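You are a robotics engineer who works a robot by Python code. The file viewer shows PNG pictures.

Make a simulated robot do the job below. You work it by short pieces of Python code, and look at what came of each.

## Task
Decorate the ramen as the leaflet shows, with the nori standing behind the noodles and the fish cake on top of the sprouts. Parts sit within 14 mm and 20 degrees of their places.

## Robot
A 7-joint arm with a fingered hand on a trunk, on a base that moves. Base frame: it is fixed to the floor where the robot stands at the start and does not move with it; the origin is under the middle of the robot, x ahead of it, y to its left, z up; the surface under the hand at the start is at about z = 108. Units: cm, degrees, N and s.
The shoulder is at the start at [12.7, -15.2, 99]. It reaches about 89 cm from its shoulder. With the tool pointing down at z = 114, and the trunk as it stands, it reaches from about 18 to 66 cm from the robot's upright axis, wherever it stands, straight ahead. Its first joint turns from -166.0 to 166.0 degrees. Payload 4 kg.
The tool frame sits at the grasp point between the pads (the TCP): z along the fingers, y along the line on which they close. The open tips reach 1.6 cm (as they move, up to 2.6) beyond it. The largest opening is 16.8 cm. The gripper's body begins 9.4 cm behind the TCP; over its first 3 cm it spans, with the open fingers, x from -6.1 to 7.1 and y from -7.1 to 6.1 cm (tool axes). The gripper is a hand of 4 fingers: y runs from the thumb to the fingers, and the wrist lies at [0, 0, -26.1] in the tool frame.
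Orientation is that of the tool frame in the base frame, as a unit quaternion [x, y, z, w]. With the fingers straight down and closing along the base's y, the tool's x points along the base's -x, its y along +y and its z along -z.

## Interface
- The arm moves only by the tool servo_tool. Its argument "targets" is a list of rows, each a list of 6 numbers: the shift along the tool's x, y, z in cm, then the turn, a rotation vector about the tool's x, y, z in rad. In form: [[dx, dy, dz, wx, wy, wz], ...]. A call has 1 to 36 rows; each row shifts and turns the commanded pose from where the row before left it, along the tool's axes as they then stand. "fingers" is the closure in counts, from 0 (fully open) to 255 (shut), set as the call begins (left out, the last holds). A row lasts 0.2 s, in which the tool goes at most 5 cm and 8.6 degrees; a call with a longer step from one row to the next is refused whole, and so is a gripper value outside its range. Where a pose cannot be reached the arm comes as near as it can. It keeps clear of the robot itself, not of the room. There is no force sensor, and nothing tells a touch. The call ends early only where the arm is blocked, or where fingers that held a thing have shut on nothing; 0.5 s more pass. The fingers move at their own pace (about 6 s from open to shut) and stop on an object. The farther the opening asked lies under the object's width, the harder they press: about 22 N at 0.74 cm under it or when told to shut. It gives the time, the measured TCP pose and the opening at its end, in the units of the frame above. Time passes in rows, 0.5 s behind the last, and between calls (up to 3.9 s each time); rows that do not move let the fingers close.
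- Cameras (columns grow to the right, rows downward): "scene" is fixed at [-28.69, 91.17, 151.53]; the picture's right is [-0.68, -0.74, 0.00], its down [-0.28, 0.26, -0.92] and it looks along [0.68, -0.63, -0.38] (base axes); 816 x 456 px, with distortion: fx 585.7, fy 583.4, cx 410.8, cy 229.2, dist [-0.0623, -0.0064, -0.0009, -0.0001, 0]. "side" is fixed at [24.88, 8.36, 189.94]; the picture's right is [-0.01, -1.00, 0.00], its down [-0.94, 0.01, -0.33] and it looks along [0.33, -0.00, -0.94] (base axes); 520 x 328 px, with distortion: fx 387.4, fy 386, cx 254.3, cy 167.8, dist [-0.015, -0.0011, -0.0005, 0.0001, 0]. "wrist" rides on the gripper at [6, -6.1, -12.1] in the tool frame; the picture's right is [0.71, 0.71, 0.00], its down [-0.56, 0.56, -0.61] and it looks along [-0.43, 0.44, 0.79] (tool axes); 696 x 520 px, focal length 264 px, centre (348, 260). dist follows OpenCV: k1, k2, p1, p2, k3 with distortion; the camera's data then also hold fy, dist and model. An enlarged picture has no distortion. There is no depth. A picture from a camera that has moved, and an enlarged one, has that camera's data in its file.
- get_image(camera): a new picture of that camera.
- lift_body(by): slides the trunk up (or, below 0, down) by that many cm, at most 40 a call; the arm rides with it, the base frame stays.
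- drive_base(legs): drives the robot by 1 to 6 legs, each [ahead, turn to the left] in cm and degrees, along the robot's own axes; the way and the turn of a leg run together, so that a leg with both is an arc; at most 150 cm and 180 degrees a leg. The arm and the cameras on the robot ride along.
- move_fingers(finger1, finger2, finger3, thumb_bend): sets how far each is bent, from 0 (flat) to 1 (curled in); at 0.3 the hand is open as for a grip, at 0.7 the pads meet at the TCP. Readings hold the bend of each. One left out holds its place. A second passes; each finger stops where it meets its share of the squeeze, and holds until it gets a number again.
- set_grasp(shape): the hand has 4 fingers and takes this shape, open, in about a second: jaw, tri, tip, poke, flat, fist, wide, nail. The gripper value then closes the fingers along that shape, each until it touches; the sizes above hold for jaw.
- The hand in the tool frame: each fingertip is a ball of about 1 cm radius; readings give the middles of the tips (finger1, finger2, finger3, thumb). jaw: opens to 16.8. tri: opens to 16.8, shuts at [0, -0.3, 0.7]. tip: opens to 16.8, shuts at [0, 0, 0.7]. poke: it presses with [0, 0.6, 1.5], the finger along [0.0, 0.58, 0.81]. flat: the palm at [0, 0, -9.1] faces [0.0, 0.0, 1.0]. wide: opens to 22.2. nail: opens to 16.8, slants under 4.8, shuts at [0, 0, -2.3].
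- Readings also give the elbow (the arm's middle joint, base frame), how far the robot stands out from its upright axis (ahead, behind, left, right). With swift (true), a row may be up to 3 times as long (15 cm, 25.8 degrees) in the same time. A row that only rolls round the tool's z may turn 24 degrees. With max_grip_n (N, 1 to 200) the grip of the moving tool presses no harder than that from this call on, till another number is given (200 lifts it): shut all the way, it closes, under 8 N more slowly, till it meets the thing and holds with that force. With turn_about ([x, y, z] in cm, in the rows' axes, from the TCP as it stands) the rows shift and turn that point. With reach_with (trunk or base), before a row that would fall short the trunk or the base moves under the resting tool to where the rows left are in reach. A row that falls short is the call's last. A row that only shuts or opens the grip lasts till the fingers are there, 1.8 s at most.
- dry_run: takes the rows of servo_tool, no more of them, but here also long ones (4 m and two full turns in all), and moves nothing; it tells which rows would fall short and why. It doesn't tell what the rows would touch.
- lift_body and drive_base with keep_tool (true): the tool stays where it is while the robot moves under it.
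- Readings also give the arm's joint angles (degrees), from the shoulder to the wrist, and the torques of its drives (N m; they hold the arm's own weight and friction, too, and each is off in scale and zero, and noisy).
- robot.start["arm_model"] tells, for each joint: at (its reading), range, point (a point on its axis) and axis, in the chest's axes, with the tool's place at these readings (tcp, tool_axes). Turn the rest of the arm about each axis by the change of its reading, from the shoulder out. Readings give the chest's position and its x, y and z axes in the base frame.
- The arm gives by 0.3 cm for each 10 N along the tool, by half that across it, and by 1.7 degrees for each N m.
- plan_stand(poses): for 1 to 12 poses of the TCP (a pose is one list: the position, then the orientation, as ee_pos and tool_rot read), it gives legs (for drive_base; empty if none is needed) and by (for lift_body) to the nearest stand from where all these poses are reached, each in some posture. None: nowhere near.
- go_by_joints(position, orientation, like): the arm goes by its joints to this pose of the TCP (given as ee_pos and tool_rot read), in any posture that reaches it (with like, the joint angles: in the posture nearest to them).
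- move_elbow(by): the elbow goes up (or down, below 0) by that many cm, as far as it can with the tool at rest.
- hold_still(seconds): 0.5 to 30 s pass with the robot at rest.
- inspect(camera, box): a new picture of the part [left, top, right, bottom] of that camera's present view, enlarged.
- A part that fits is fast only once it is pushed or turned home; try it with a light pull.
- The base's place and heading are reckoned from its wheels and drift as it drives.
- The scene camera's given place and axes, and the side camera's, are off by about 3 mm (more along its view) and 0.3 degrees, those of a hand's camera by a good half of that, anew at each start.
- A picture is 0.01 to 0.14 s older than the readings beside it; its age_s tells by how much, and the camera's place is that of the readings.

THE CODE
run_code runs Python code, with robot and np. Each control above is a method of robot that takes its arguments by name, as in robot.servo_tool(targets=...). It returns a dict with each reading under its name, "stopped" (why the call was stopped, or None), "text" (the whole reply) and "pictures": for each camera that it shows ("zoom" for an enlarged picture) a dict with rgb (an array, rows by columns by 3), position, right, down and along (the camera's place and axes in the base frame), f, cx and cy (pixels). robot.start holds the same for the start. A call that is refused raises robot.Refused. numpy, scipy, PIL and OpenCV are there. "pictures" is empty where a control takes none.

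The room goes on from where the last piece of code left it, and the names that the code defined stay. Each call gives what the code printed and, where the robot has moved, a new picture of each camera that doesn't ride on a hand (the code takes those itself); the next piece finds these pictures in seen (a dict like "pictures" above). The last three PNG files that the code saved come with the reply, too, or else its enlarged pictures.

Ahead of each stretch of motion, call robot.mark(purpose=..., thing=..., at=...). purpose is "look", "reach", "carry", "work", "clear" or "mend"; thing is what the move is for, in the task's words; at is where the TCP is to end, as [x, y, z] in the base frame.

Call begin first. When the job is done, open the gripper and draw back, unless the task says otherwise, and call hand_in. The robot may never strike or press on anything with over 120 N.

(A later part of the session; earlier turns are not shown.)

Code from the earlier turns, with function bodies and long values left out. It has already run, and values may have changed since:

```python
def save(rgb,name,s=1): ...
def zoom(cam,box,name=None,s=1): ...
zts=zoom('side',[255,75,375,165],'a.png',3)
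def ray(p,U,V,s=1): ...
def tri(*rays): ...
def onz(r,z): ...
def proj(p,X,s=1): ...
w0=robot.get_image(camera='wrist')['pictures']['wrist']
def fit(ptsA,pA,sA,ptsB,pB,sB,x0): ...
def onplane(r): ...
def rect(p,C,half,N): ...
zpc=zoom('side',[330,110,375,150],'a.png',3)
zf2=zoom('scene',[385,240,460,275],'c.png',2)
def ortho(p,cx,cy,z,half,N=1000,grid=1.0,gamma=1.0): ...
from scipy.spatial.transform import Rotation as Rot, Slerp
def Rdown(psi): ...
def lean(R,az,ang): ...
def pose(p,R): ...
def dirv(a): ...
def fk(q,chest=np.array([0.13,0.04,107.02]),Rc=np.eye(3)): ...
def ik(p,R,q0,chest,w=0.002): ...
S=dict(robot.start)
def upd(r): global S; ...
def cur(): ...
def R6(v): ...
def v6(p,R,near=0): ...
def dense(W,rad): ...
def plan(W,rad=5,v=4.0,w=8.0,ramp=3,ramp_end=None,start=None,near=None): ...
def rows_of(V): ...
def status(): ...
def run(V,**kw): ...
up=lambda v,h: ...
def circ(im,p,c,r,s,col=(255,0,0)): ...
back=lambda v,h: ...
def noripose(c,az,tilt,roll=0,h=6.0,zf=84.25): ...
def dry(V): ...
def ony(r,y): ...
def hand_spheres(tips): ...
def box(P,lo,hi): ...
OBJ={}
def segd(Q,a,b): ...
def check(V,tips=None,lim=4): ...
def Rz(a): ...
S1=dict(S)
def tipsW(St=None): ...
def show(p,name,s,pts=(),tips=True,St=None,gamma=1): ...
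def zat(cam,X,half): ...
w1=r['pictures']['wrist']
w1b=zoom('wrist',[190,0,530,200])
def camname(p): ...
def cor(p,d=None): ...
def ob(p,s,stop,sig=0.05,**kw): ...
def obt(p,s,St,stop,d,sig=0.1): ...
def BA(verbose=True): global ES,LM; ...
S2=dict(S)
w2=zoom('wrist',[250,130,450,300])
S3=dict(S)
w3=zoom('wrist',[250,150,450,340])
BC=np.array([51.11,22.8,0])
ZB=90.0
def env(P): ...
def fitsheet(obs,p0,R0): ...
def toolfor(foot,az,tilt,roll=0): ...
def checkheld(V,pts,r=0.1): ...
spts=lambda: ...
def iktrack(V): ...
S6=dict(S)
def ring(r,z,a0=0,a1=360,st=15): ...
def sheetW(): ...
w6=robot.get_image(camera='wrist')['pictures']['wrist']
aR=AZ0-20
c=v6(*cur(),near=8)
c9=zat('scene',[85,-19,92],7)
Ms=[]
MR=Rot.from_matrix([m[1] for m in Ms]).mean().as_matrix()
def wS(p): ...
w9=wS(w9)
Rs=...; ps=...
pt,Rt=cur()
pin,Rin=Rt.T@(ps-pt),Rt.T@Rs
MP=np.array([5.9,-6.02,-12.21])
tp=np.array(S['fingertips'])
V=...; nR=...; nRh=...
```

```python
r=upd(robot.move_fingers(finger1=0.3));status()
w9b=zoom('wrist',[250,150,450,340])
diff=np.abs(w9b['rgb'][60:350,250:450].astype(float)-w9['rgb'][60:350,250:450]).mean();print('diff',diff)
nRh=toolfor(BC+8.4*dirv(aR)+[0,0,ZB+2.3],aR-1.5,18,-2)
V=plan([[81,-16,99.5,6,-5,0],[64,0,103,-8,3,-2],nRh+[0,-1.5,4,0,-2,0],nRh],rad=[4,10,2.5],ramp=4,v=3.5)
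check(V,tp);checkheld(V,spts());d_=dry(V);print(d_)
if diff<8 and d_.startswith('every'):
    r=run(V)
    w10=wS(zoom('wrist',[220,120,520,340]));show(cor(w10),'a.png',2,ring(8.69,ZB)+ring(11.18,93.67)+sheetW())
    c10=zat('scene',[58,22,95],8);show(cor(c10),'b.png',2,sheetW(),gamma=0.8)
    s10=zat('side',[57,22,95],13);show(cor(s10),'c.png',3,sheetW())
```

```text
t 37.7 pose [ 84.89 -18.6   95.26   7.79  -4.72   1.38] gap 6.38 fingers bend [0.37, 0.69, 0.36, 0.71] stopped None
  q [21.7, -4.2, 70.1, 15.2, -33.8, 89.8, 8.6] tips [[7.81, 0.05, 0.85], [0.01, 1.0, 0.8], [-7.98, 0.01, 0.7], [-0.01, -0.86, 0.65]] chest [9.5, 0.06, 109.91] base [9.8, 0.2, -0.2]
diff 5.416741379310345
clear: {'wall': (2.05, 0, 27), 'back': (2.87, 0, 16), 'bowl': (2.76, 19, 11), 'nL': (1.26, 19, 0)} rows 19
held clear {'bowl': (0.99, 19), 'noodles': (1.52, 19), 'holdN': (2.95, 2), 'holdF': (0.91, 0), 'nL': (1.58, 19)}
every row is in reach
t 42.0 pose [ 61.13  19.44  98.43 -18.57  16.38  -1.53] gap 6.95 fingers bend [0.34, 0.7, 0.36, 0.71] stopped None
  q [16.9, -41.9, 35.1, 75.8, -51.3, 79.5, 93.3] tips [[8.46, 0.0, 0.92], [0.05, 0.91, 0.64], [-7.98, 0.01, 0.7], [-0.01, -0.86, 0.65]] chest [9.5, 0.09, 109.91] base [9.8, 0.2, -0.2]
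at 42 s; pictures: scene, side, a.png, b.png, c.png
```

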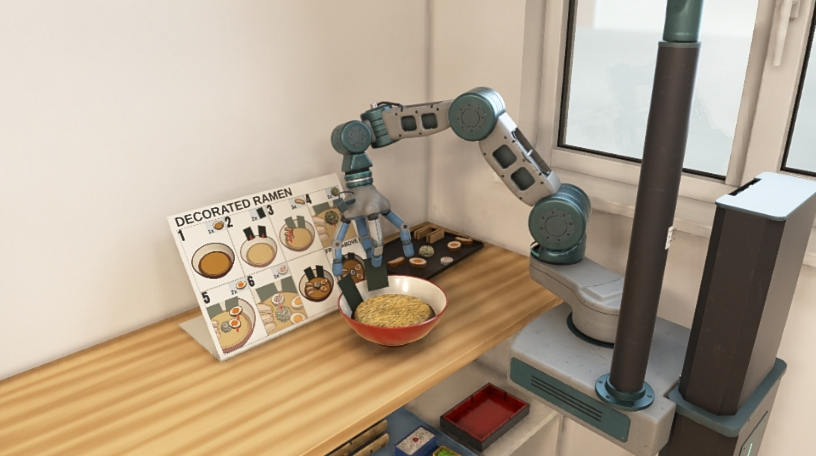

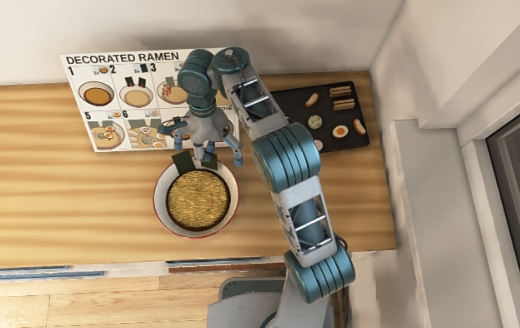

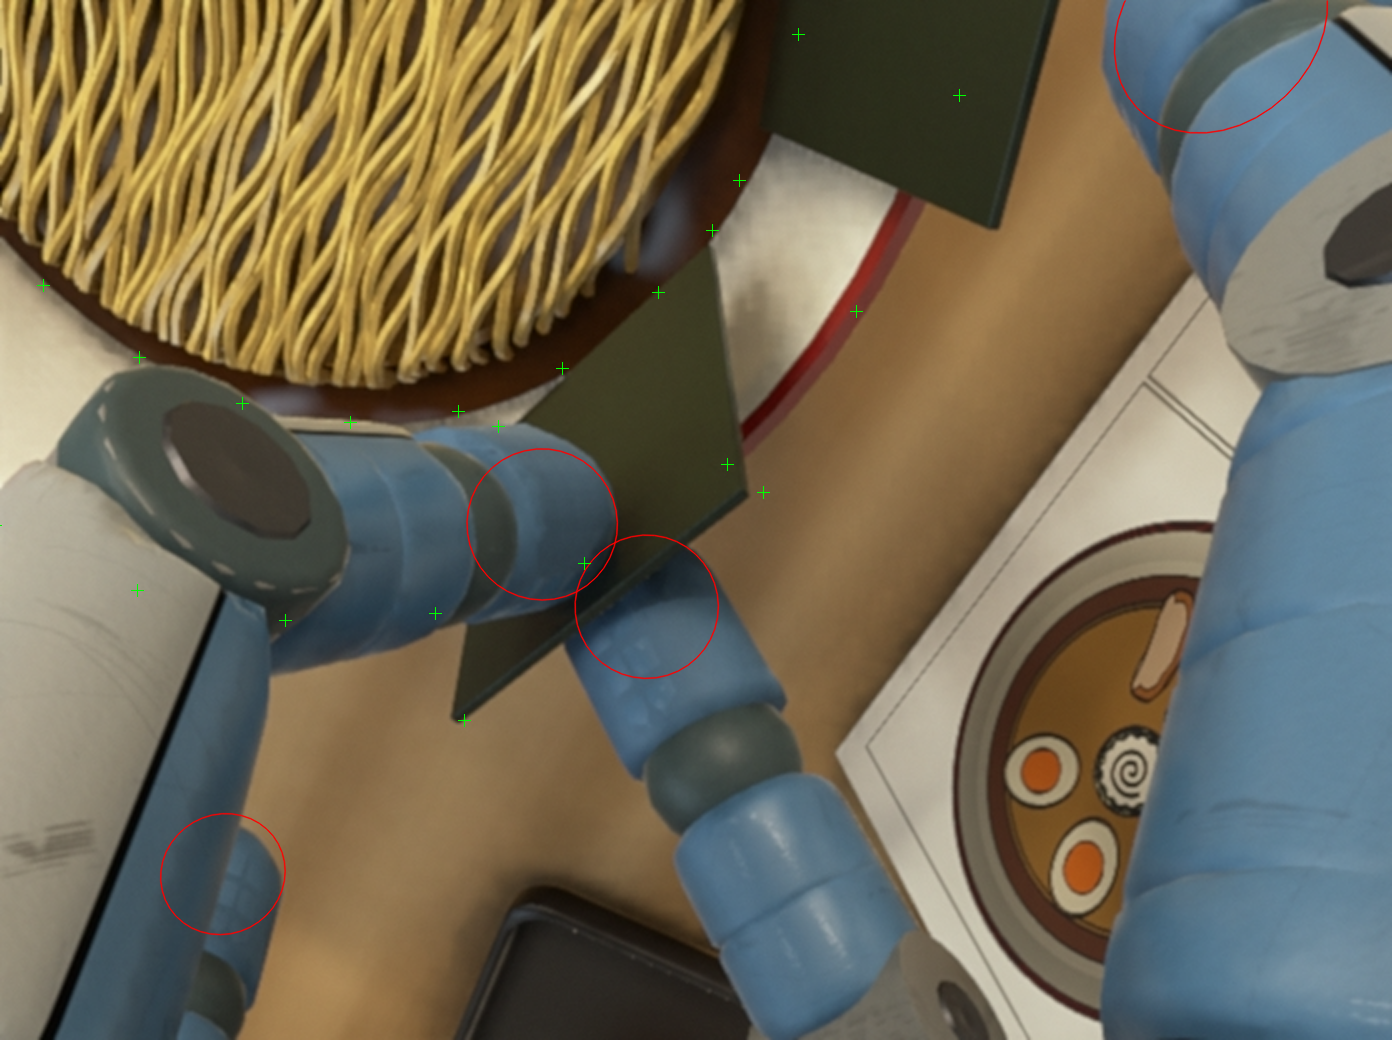

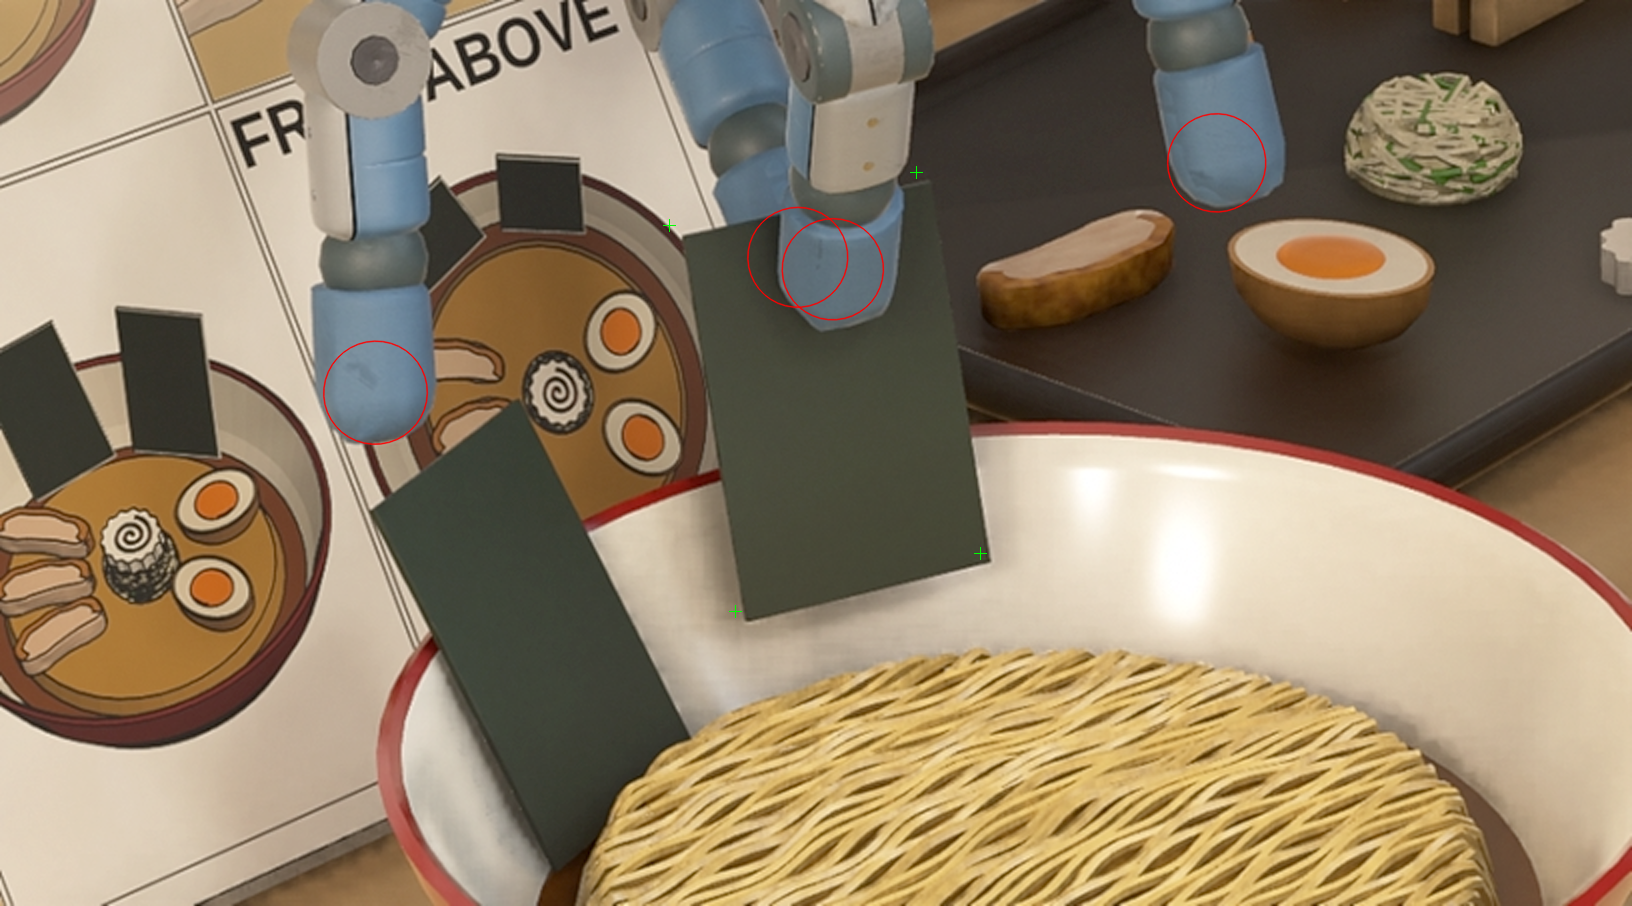

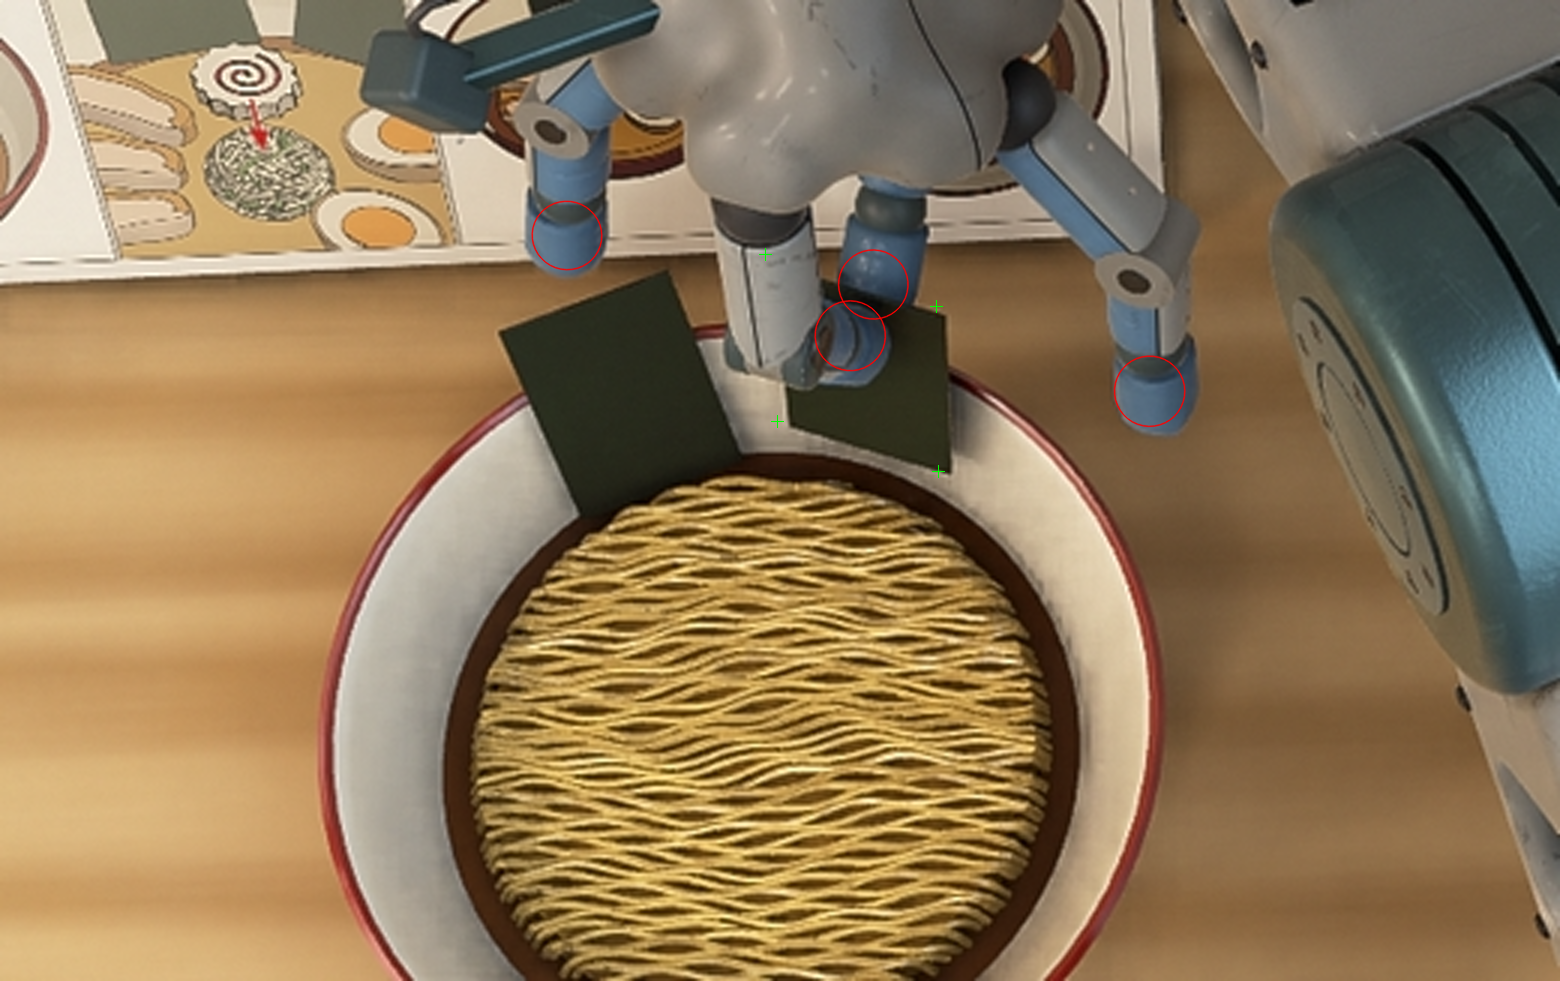

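```python
ps,Rs=fitsheet([(w10,2,'TL',(747,492)),(w10,2,'BL',(708,238)),(w10,2,'TR',(453,718)),(c10,2,'TL',(683,236)),(c10,2,'TR',(929,181)),(c10,2,'BL',(746,621)),(c10,2,'BR',(989,561)),(s10,3,'BL',(789,425)),(s10,3,'BR',(950,473)),(s10,3,'TR',(946,317))],[59,20,92],Rz(-20))
pt,Rt=cur();pin,Rin=Rt.T@(ps-pt),Rt.T@Rs;print(pin)
psL,RsL=fitsheet([(w10,2,'TR',(995,228)),(c10,2,'TL',(372,511)),(c10,2,'TR',(519,399)),(c10,2,'BL',(554,871)),(s10,3,'TL',(499,332)),(s10,3,'TR',(667,269))],[58,26,90],Rz(22))
OBJ['nL']=(psL+RsL@[0,0,3.6],RsL,[.08,2.4,3.6])
for tilt,roll,dy in ((18,-2,-1.5),(19,-1,-3),(20,-2,-3),(21,-2,-3)):
    nR=toolfor(BC+8.1*dirv(aR)+[0,0,ZB+0.12],aR+dy,tilt,roll);print(nR)
    V=plan([nR],v=0.7,w=2,ramp=2);check(V);print(dry(V))
```

```text
sheet foot [59.16 19.89 91.96] yaw,lean,roll [-19.33  16.64  -1.96] res 0.06584249796096486
[ 0.24 -0.15  6.77]
sheet foot [58.92 25.85 89.86] yaw,lean,roll [21.41 27.44 -0.52] res 0.05489314727578187
[ 60.92  19.76  96.54 -18.89  17.67  -2.04]
clear: {'bowl': (0.93, 5, 11), 'nL': (0.46, 3, 0)} rows 5
every row is in reach
[ 60.96  19.56  96.5  -20.53  18.18  -3.81]
clear: {'bowl': (0.89, 5, 11), 'nL': (0.54, 2, 0)} rows 5
every row is in reach
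[ 61.11  19.63  96.46 -20.32  19.47  -3.21]
clear: {'bowl': (0.84, 5, 11), 'nL': (0.56, 2, 0)} rows 5
every row is in reach
[ 61.21  19.59  96.42 -20.29  20.41  -3.57]
clear: {'bowl': (0.8, 5, 11), 'nL': (0.58, 2, 0)} rows 5
every row is in reach
at 42 s; pictures: scene, side
```

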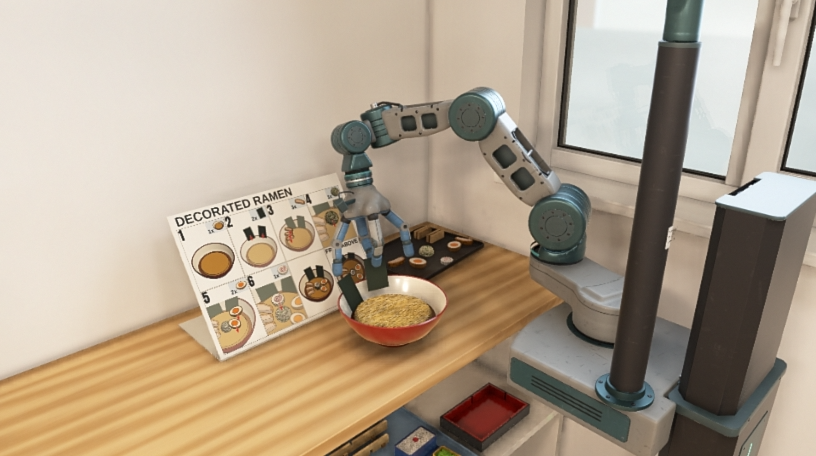

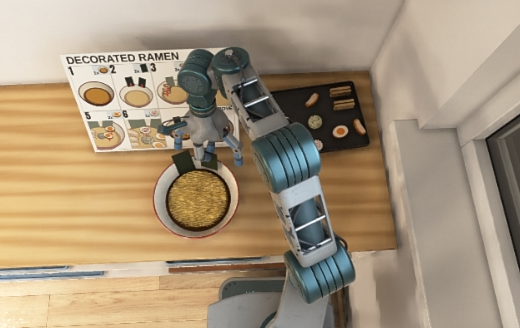

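```python
nR=toolfor(BC+8.1*dirv(aR-0.5)+[0,0,ZB+0.08],aR-2.5,19,-1.5)
V=plan([nR],v=0.7,w=2,ramp=2);check(V)
r=run(V)
c11=zat('scene',[58,22,95],8);show(cor(c11),'a.png',2,sheetW(),gamma=0.8)
w11=wS(zoom('wrist',[220,120,520,340]));show(cor(w11),'b.png',2,sheetW())
```

```text
clear: {'bowl': (0.85, 5, 11), 'nL': (0.5, 2, 0)} rows 5
t 43.1 pose [ 60.9   19.64  96.58 -19.98  18.28  -3.22] gap 6.95 fingers bend [0.34, 0.7, 0.36, 0.71] stopped None
  q [19.1, -43.5, 38.4, 75.1, -52.4, 77.0, 94.7] tips [[8.46, 0.0, 0.92], [0.05, 0.91, 0.64], [-7.98, 0.01, 0.7], [-0.01, -0.86, 0.65]] chest [9.65, -0.05, 109.95] base [9.8, 0.2, -0.2]
at 43 s; pictures: scene, side, a.png, b.png
```

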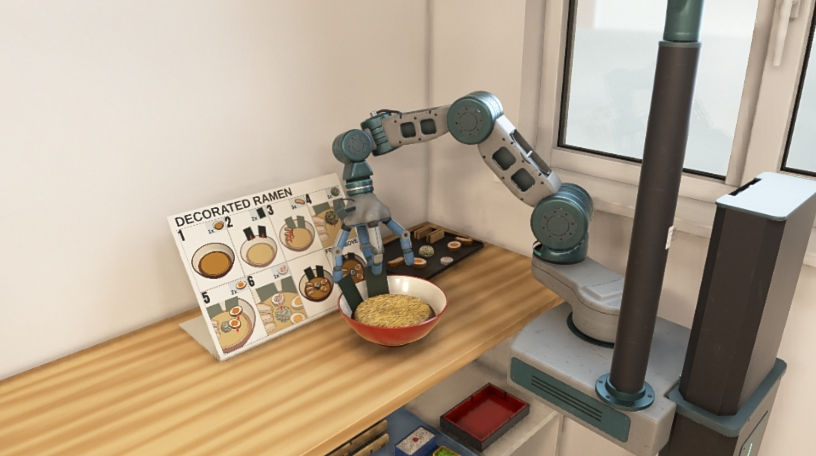

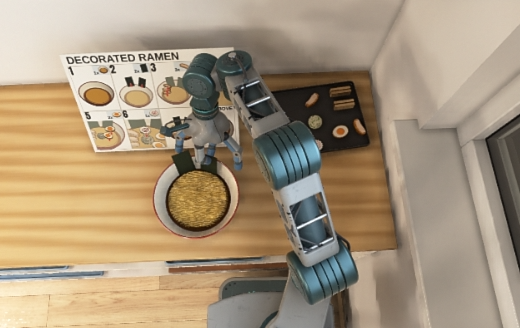

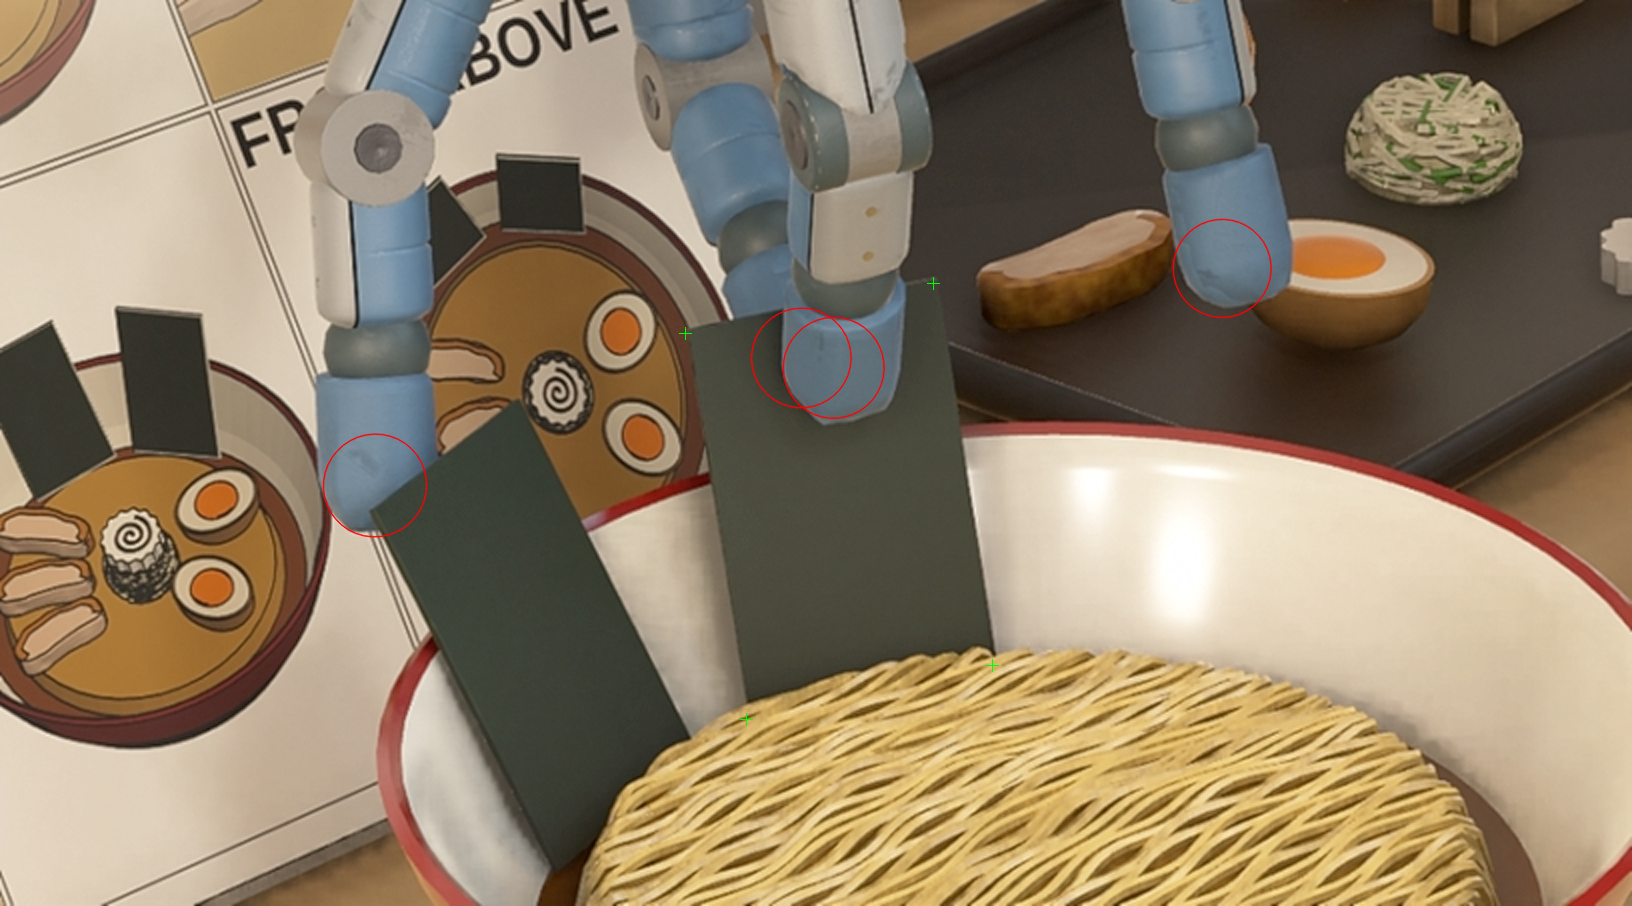

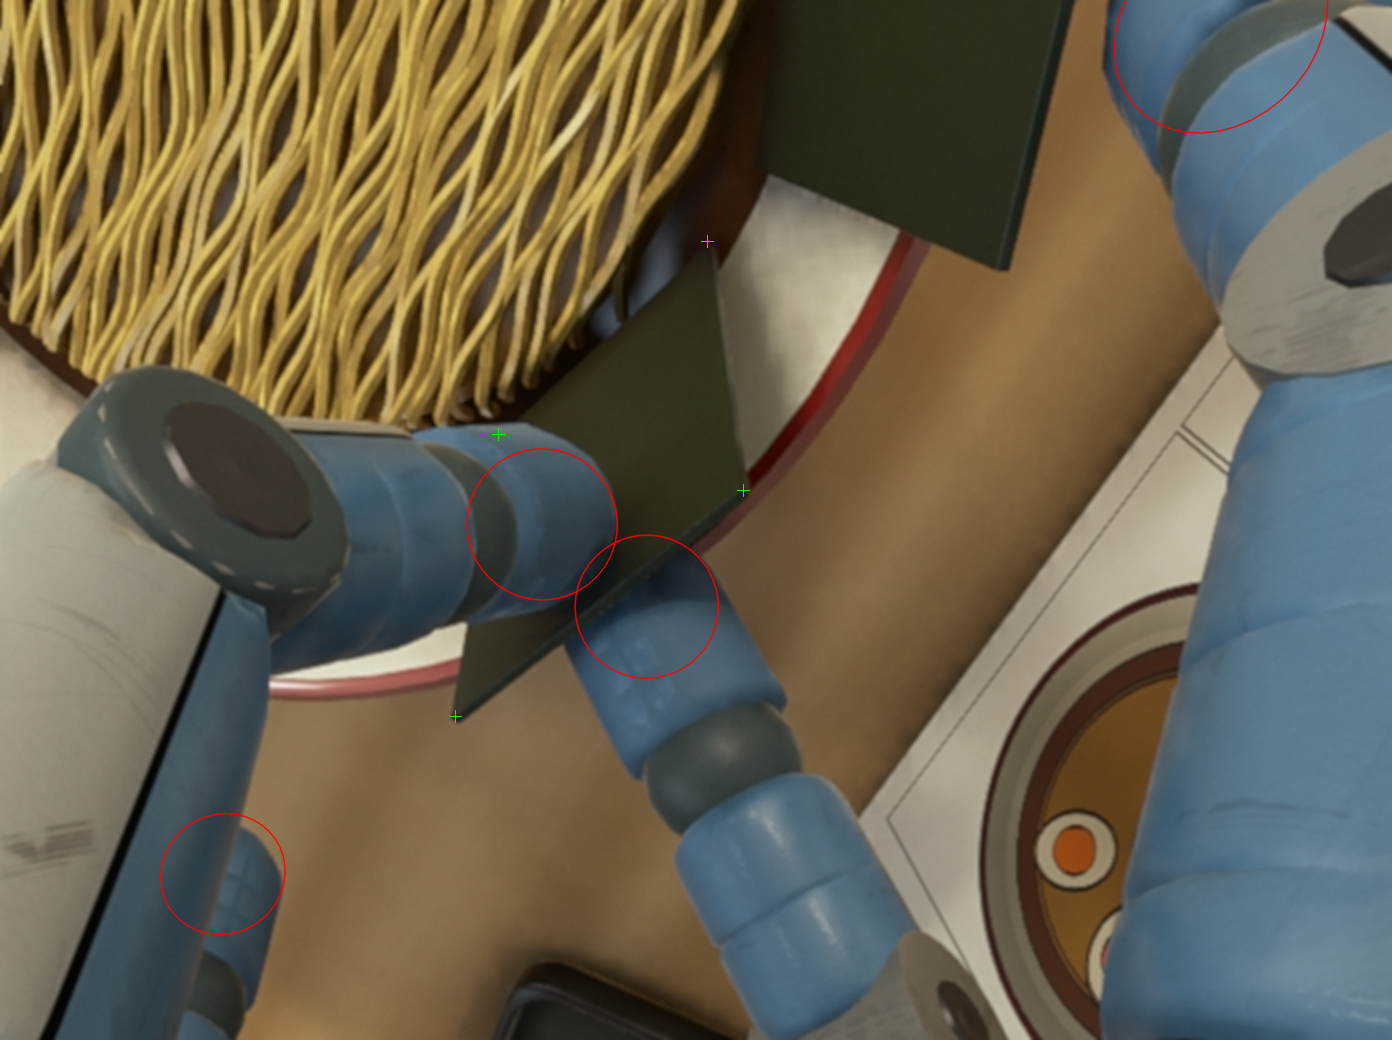

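```python
robot.mark(purpose='clear',thing='second nori',at=[63.1,18.9,99.8])
r=upd(robot.move_fingers(finger2=0.60,thumb_bend=0.65));status()
r=upd(robot.servo_tool(targets=[[0]*6]*5,max_grip_n=10));status()
c11=zat('scene',[58,22,95],8);show(cor(c11),'a.png',2,gamma=0.8)
w11=wS(zoom('wrist',[220,120,520,340]));show(cor(w11),'b.png',2)
s11=zat('side',[57,22,95],13);show(cor(s11),'c.png',3)
```

```text
t 44.4 pose [ 60.88  19.62  96.6  -19.98  18.28  -3.22] gap 7.29 fingers bend [0.33, 0.68, 0.36, 0.66] stopped None
  q [19.2, -43.5, 38.4, 75.1, -52.5, 77.0, 94.7] tips [[8.55, 0.01, 0.81], [-0.03, 1.3, 0.64], [-7.98, 0.01, 0.7], [-0.04, -1.59, 0.59]] chest [9.62, -0.05, 109.95] base [9.8, 0.2, -0.2]
t 46.0 pose [ 60.88  19.62  96.6  -19.98  18.28  -3.22] gap 8.03 fingers bend [0.3, 0.63, 0.36, 0.65] stopped None
  q [19.2, -43.5, 38.4, 75.1, -52.5, 77.0, 94.7] tips [[9.22, 0.04, 0.7], [-0.12, 2.54, 0.62], [-7.98, 0.01, 0.7], [0.02, -2.01, 0.67]] chest [9.62, -0.05, 109.95] base [9.8, 0.2, -0.2]
at 46 s; pictures: scene, side, a.png, b.png, c.png
```

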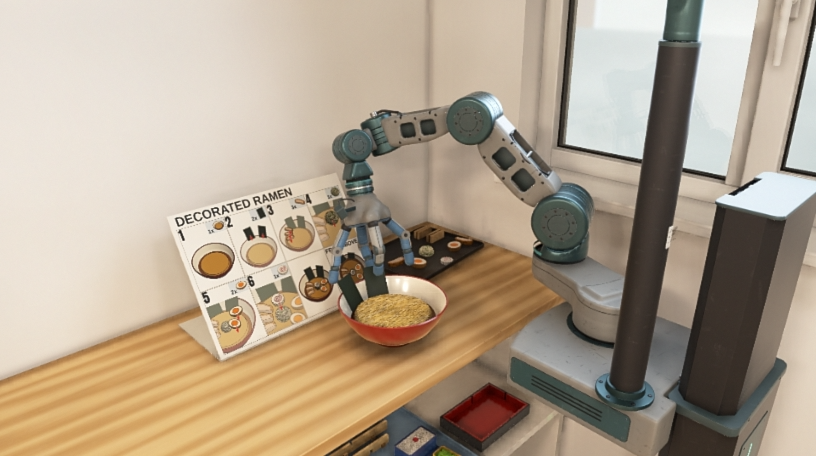

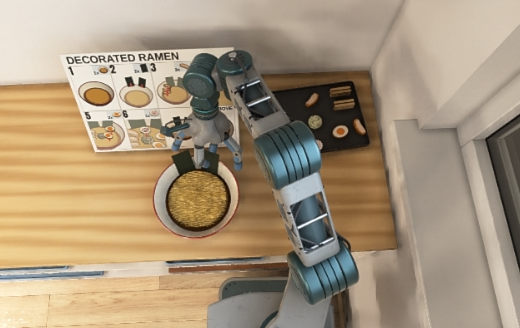

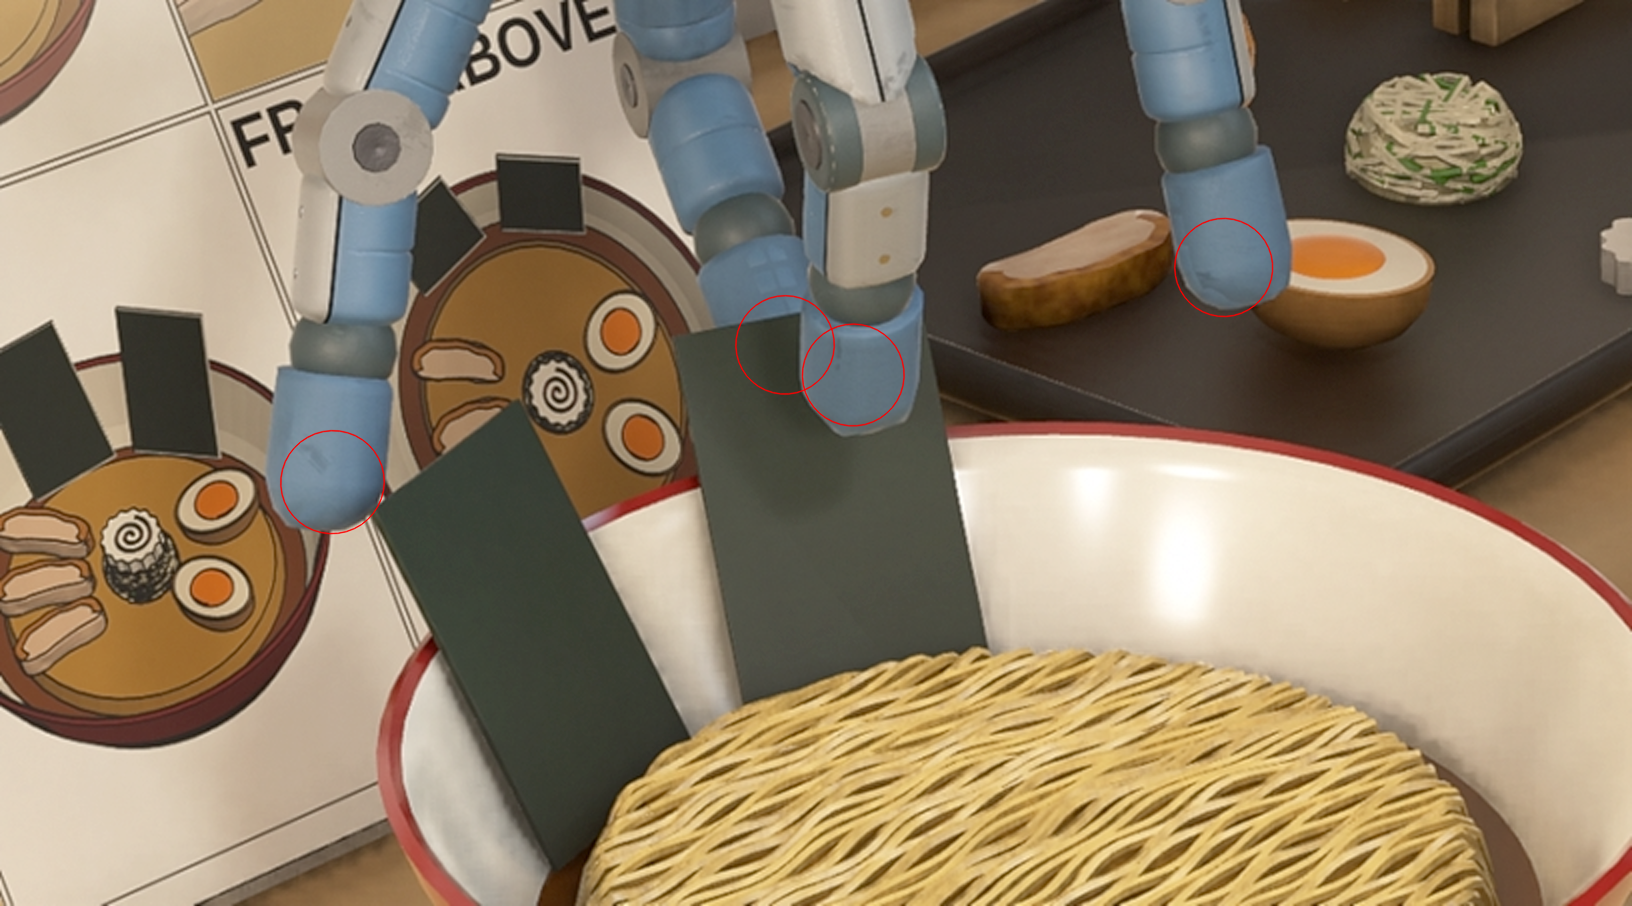

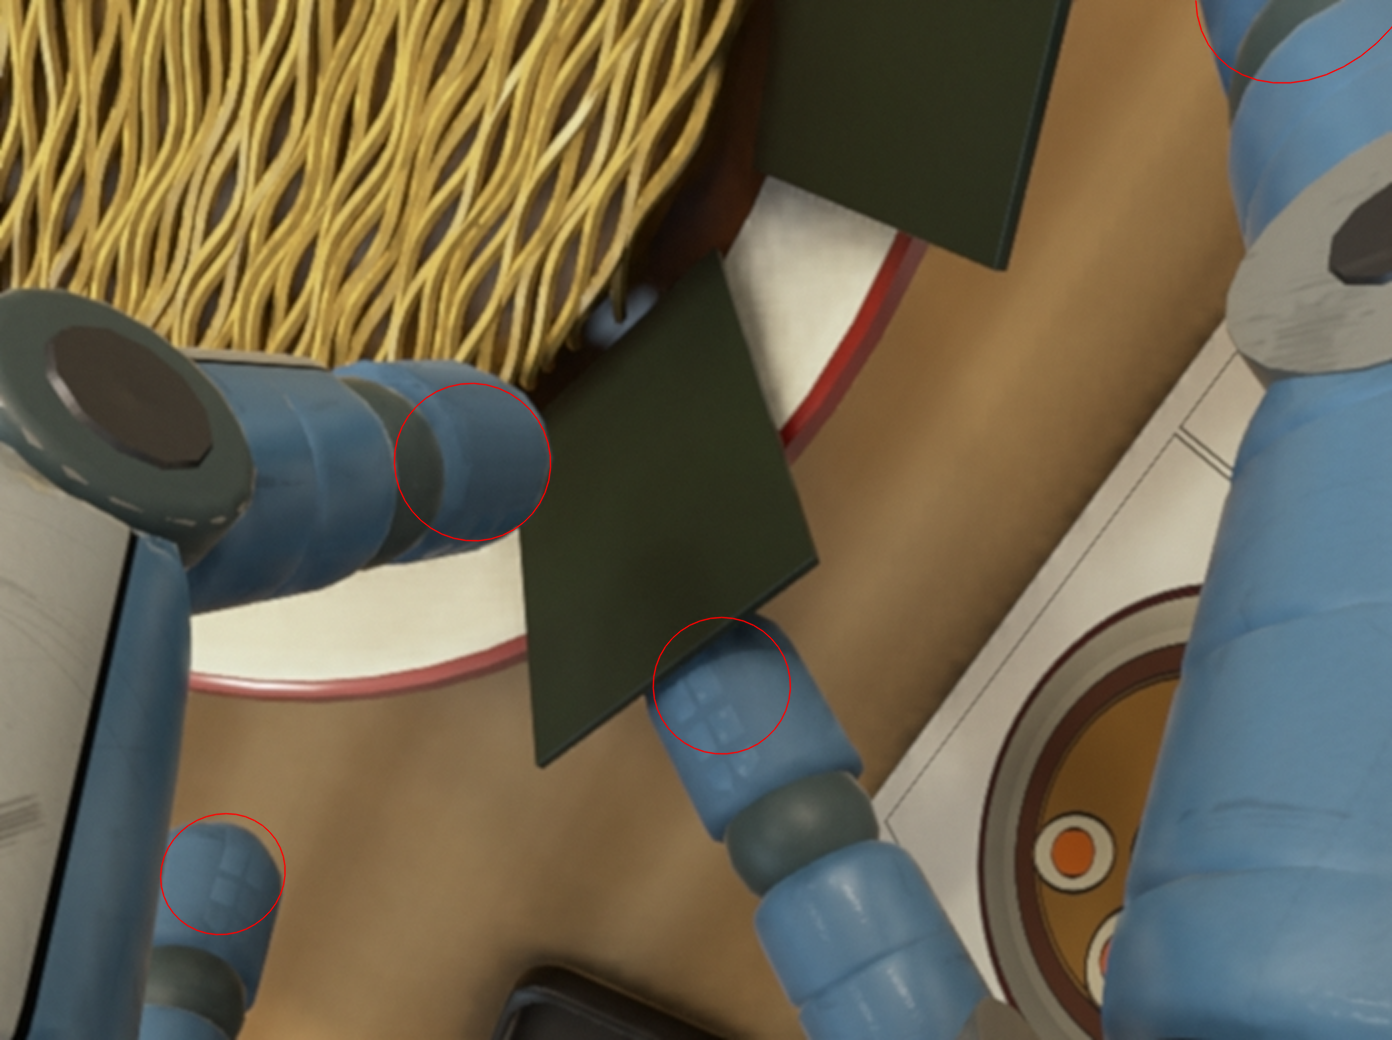

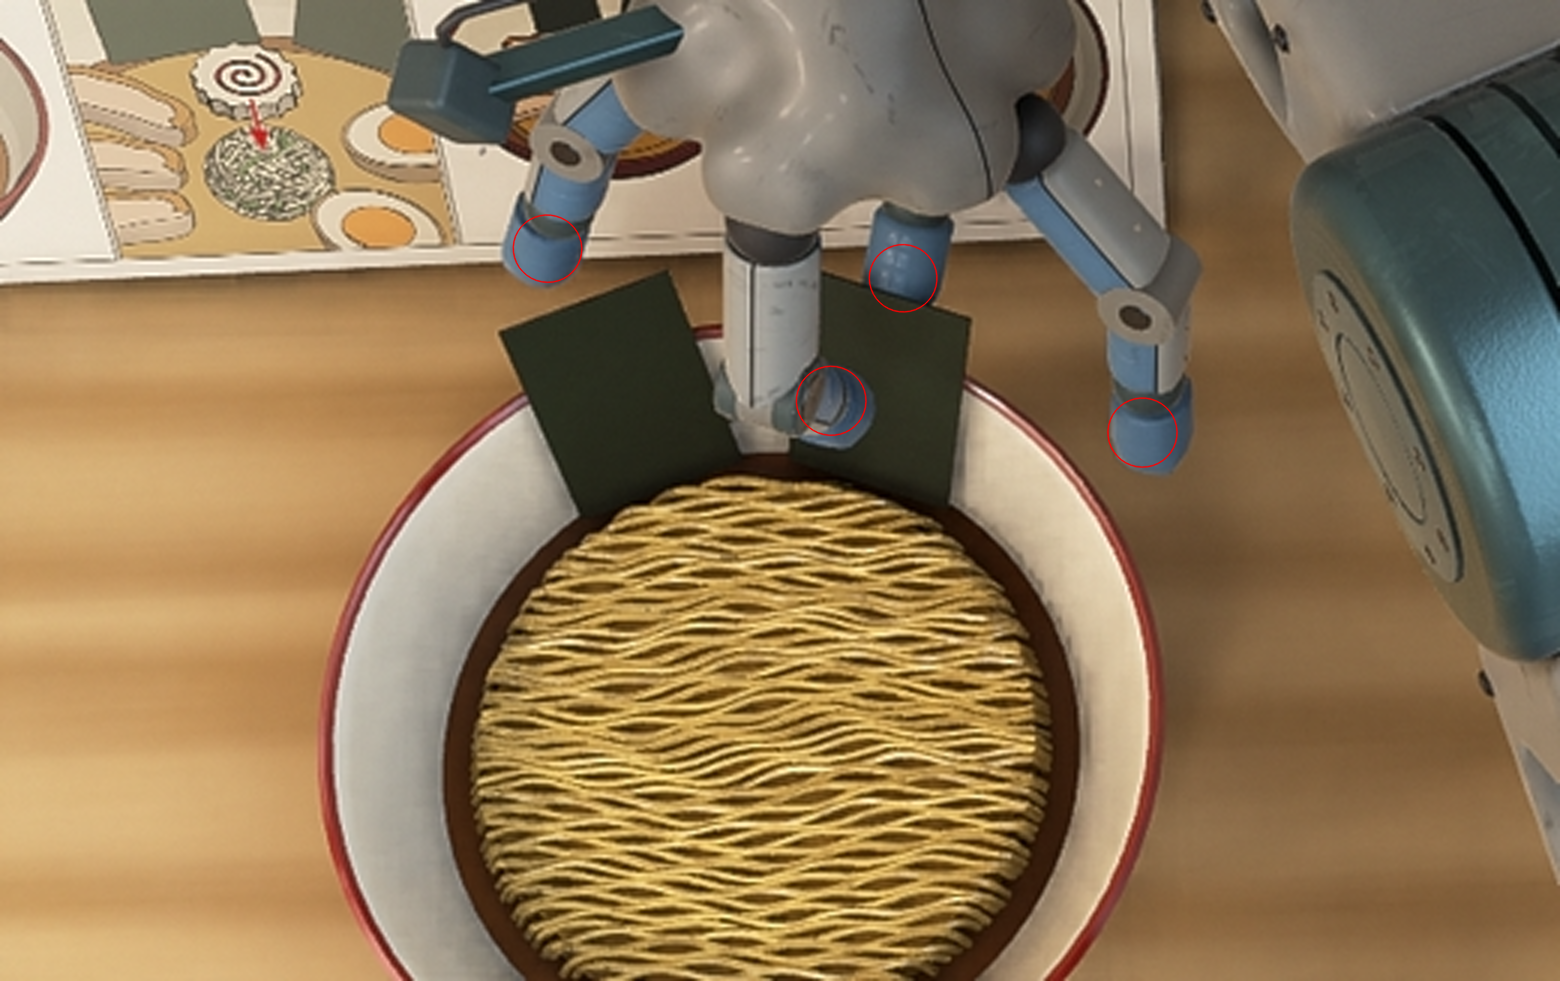

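```python
psR,RsR=fitsheet([(w11,2,'TL',(817,559)),(w11,2,'BL',(717,247)),(w11,2,'TR',(538,765)),(c11,2,'TL',(674,337)),(s11,3,'TR',(971,319)),(s11,3,'BR',(947,510))],[59,20,90],Rz(-20))
cR=psR+RsR@[0,0,3.6];print('centre r,az',np.hypot(*(cR-BC)[:2]),np.degrees(np.arctan2(*(cR-BC)[1::-1])),cR)
OBJ['nR']=(cR,RsR,[.08,2.4,3.6])
ims=[ortho(cor(p),x,y,86.62,3.5,700,gamma=0.7) for p,x,y in((zts,76.3,-0.1),(zts,83,-9.8),(zpc,73.8,-23.3))]
save(np.hstack(ims),'a.png')
ims=[ortho(cor(p),x,y,86.62,3.5,700,gamma=0.7) for p,x,y in((zf2,76.3,-0.1),(w1b,83,-9.8),(w1b,73.8,-23.3))]
save(np.hstack(ims),'b.png')
c=v6(*cur(),near=-20)
out=c+np.r_[dirv(aR+8)*2.2+[0,0,3.2],0,-2,-1]
V=plan([out,[63.5,11,101.5,-15,4,-6]],rad=1.0,ramp=5,ramp_end=2);check(V);print(dry(V))
V2=plan([[72,2,97,-3,0,-2],[76.2,-0.1,92,0,0,0]],start=V[-1]);iktrack(np.vstack([V,V2[1:]]))
check(V[-1],[[12.4,0,-1.5],[0,9.4,.7],[-12.4,0,-1.5],[0,-9.4,.7]])
```

```text
sheet foot [58.87 20.16 89.92] yaw,lean,roll [-19.44  28.83  -0.  ] res 0.04456667392886349
centre r,az 9.931361008142028 -18.8922820134785 [60.51 19.58 93.08]
clear: {'bowl': (1.09, 0, 11), 'nL': (1.21, 0, 0), 'nR': (0.16, 0, 11)} rows 7
every row is in reach
[ 18. -42.  38.  75. -54.  77.  95.] 0.0
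[ 21. -42.  34.  73. -55.  79.  93.] 0.0
[ 43. -66.  25.  82. -25.  73.  62.] 0.0
[ 46. -66.  31.  77. -15.  72.  43.] 0.0
[ 44. -58.  43.  68.  -2.  69.  17.] 0.0
[ 42. -55.  47.  65.  -0.  68.  13.] 0.0
clear: {'leaflet': (3.54, 0, 11)} rows 0
at 46 s; pictures: scene, side
```

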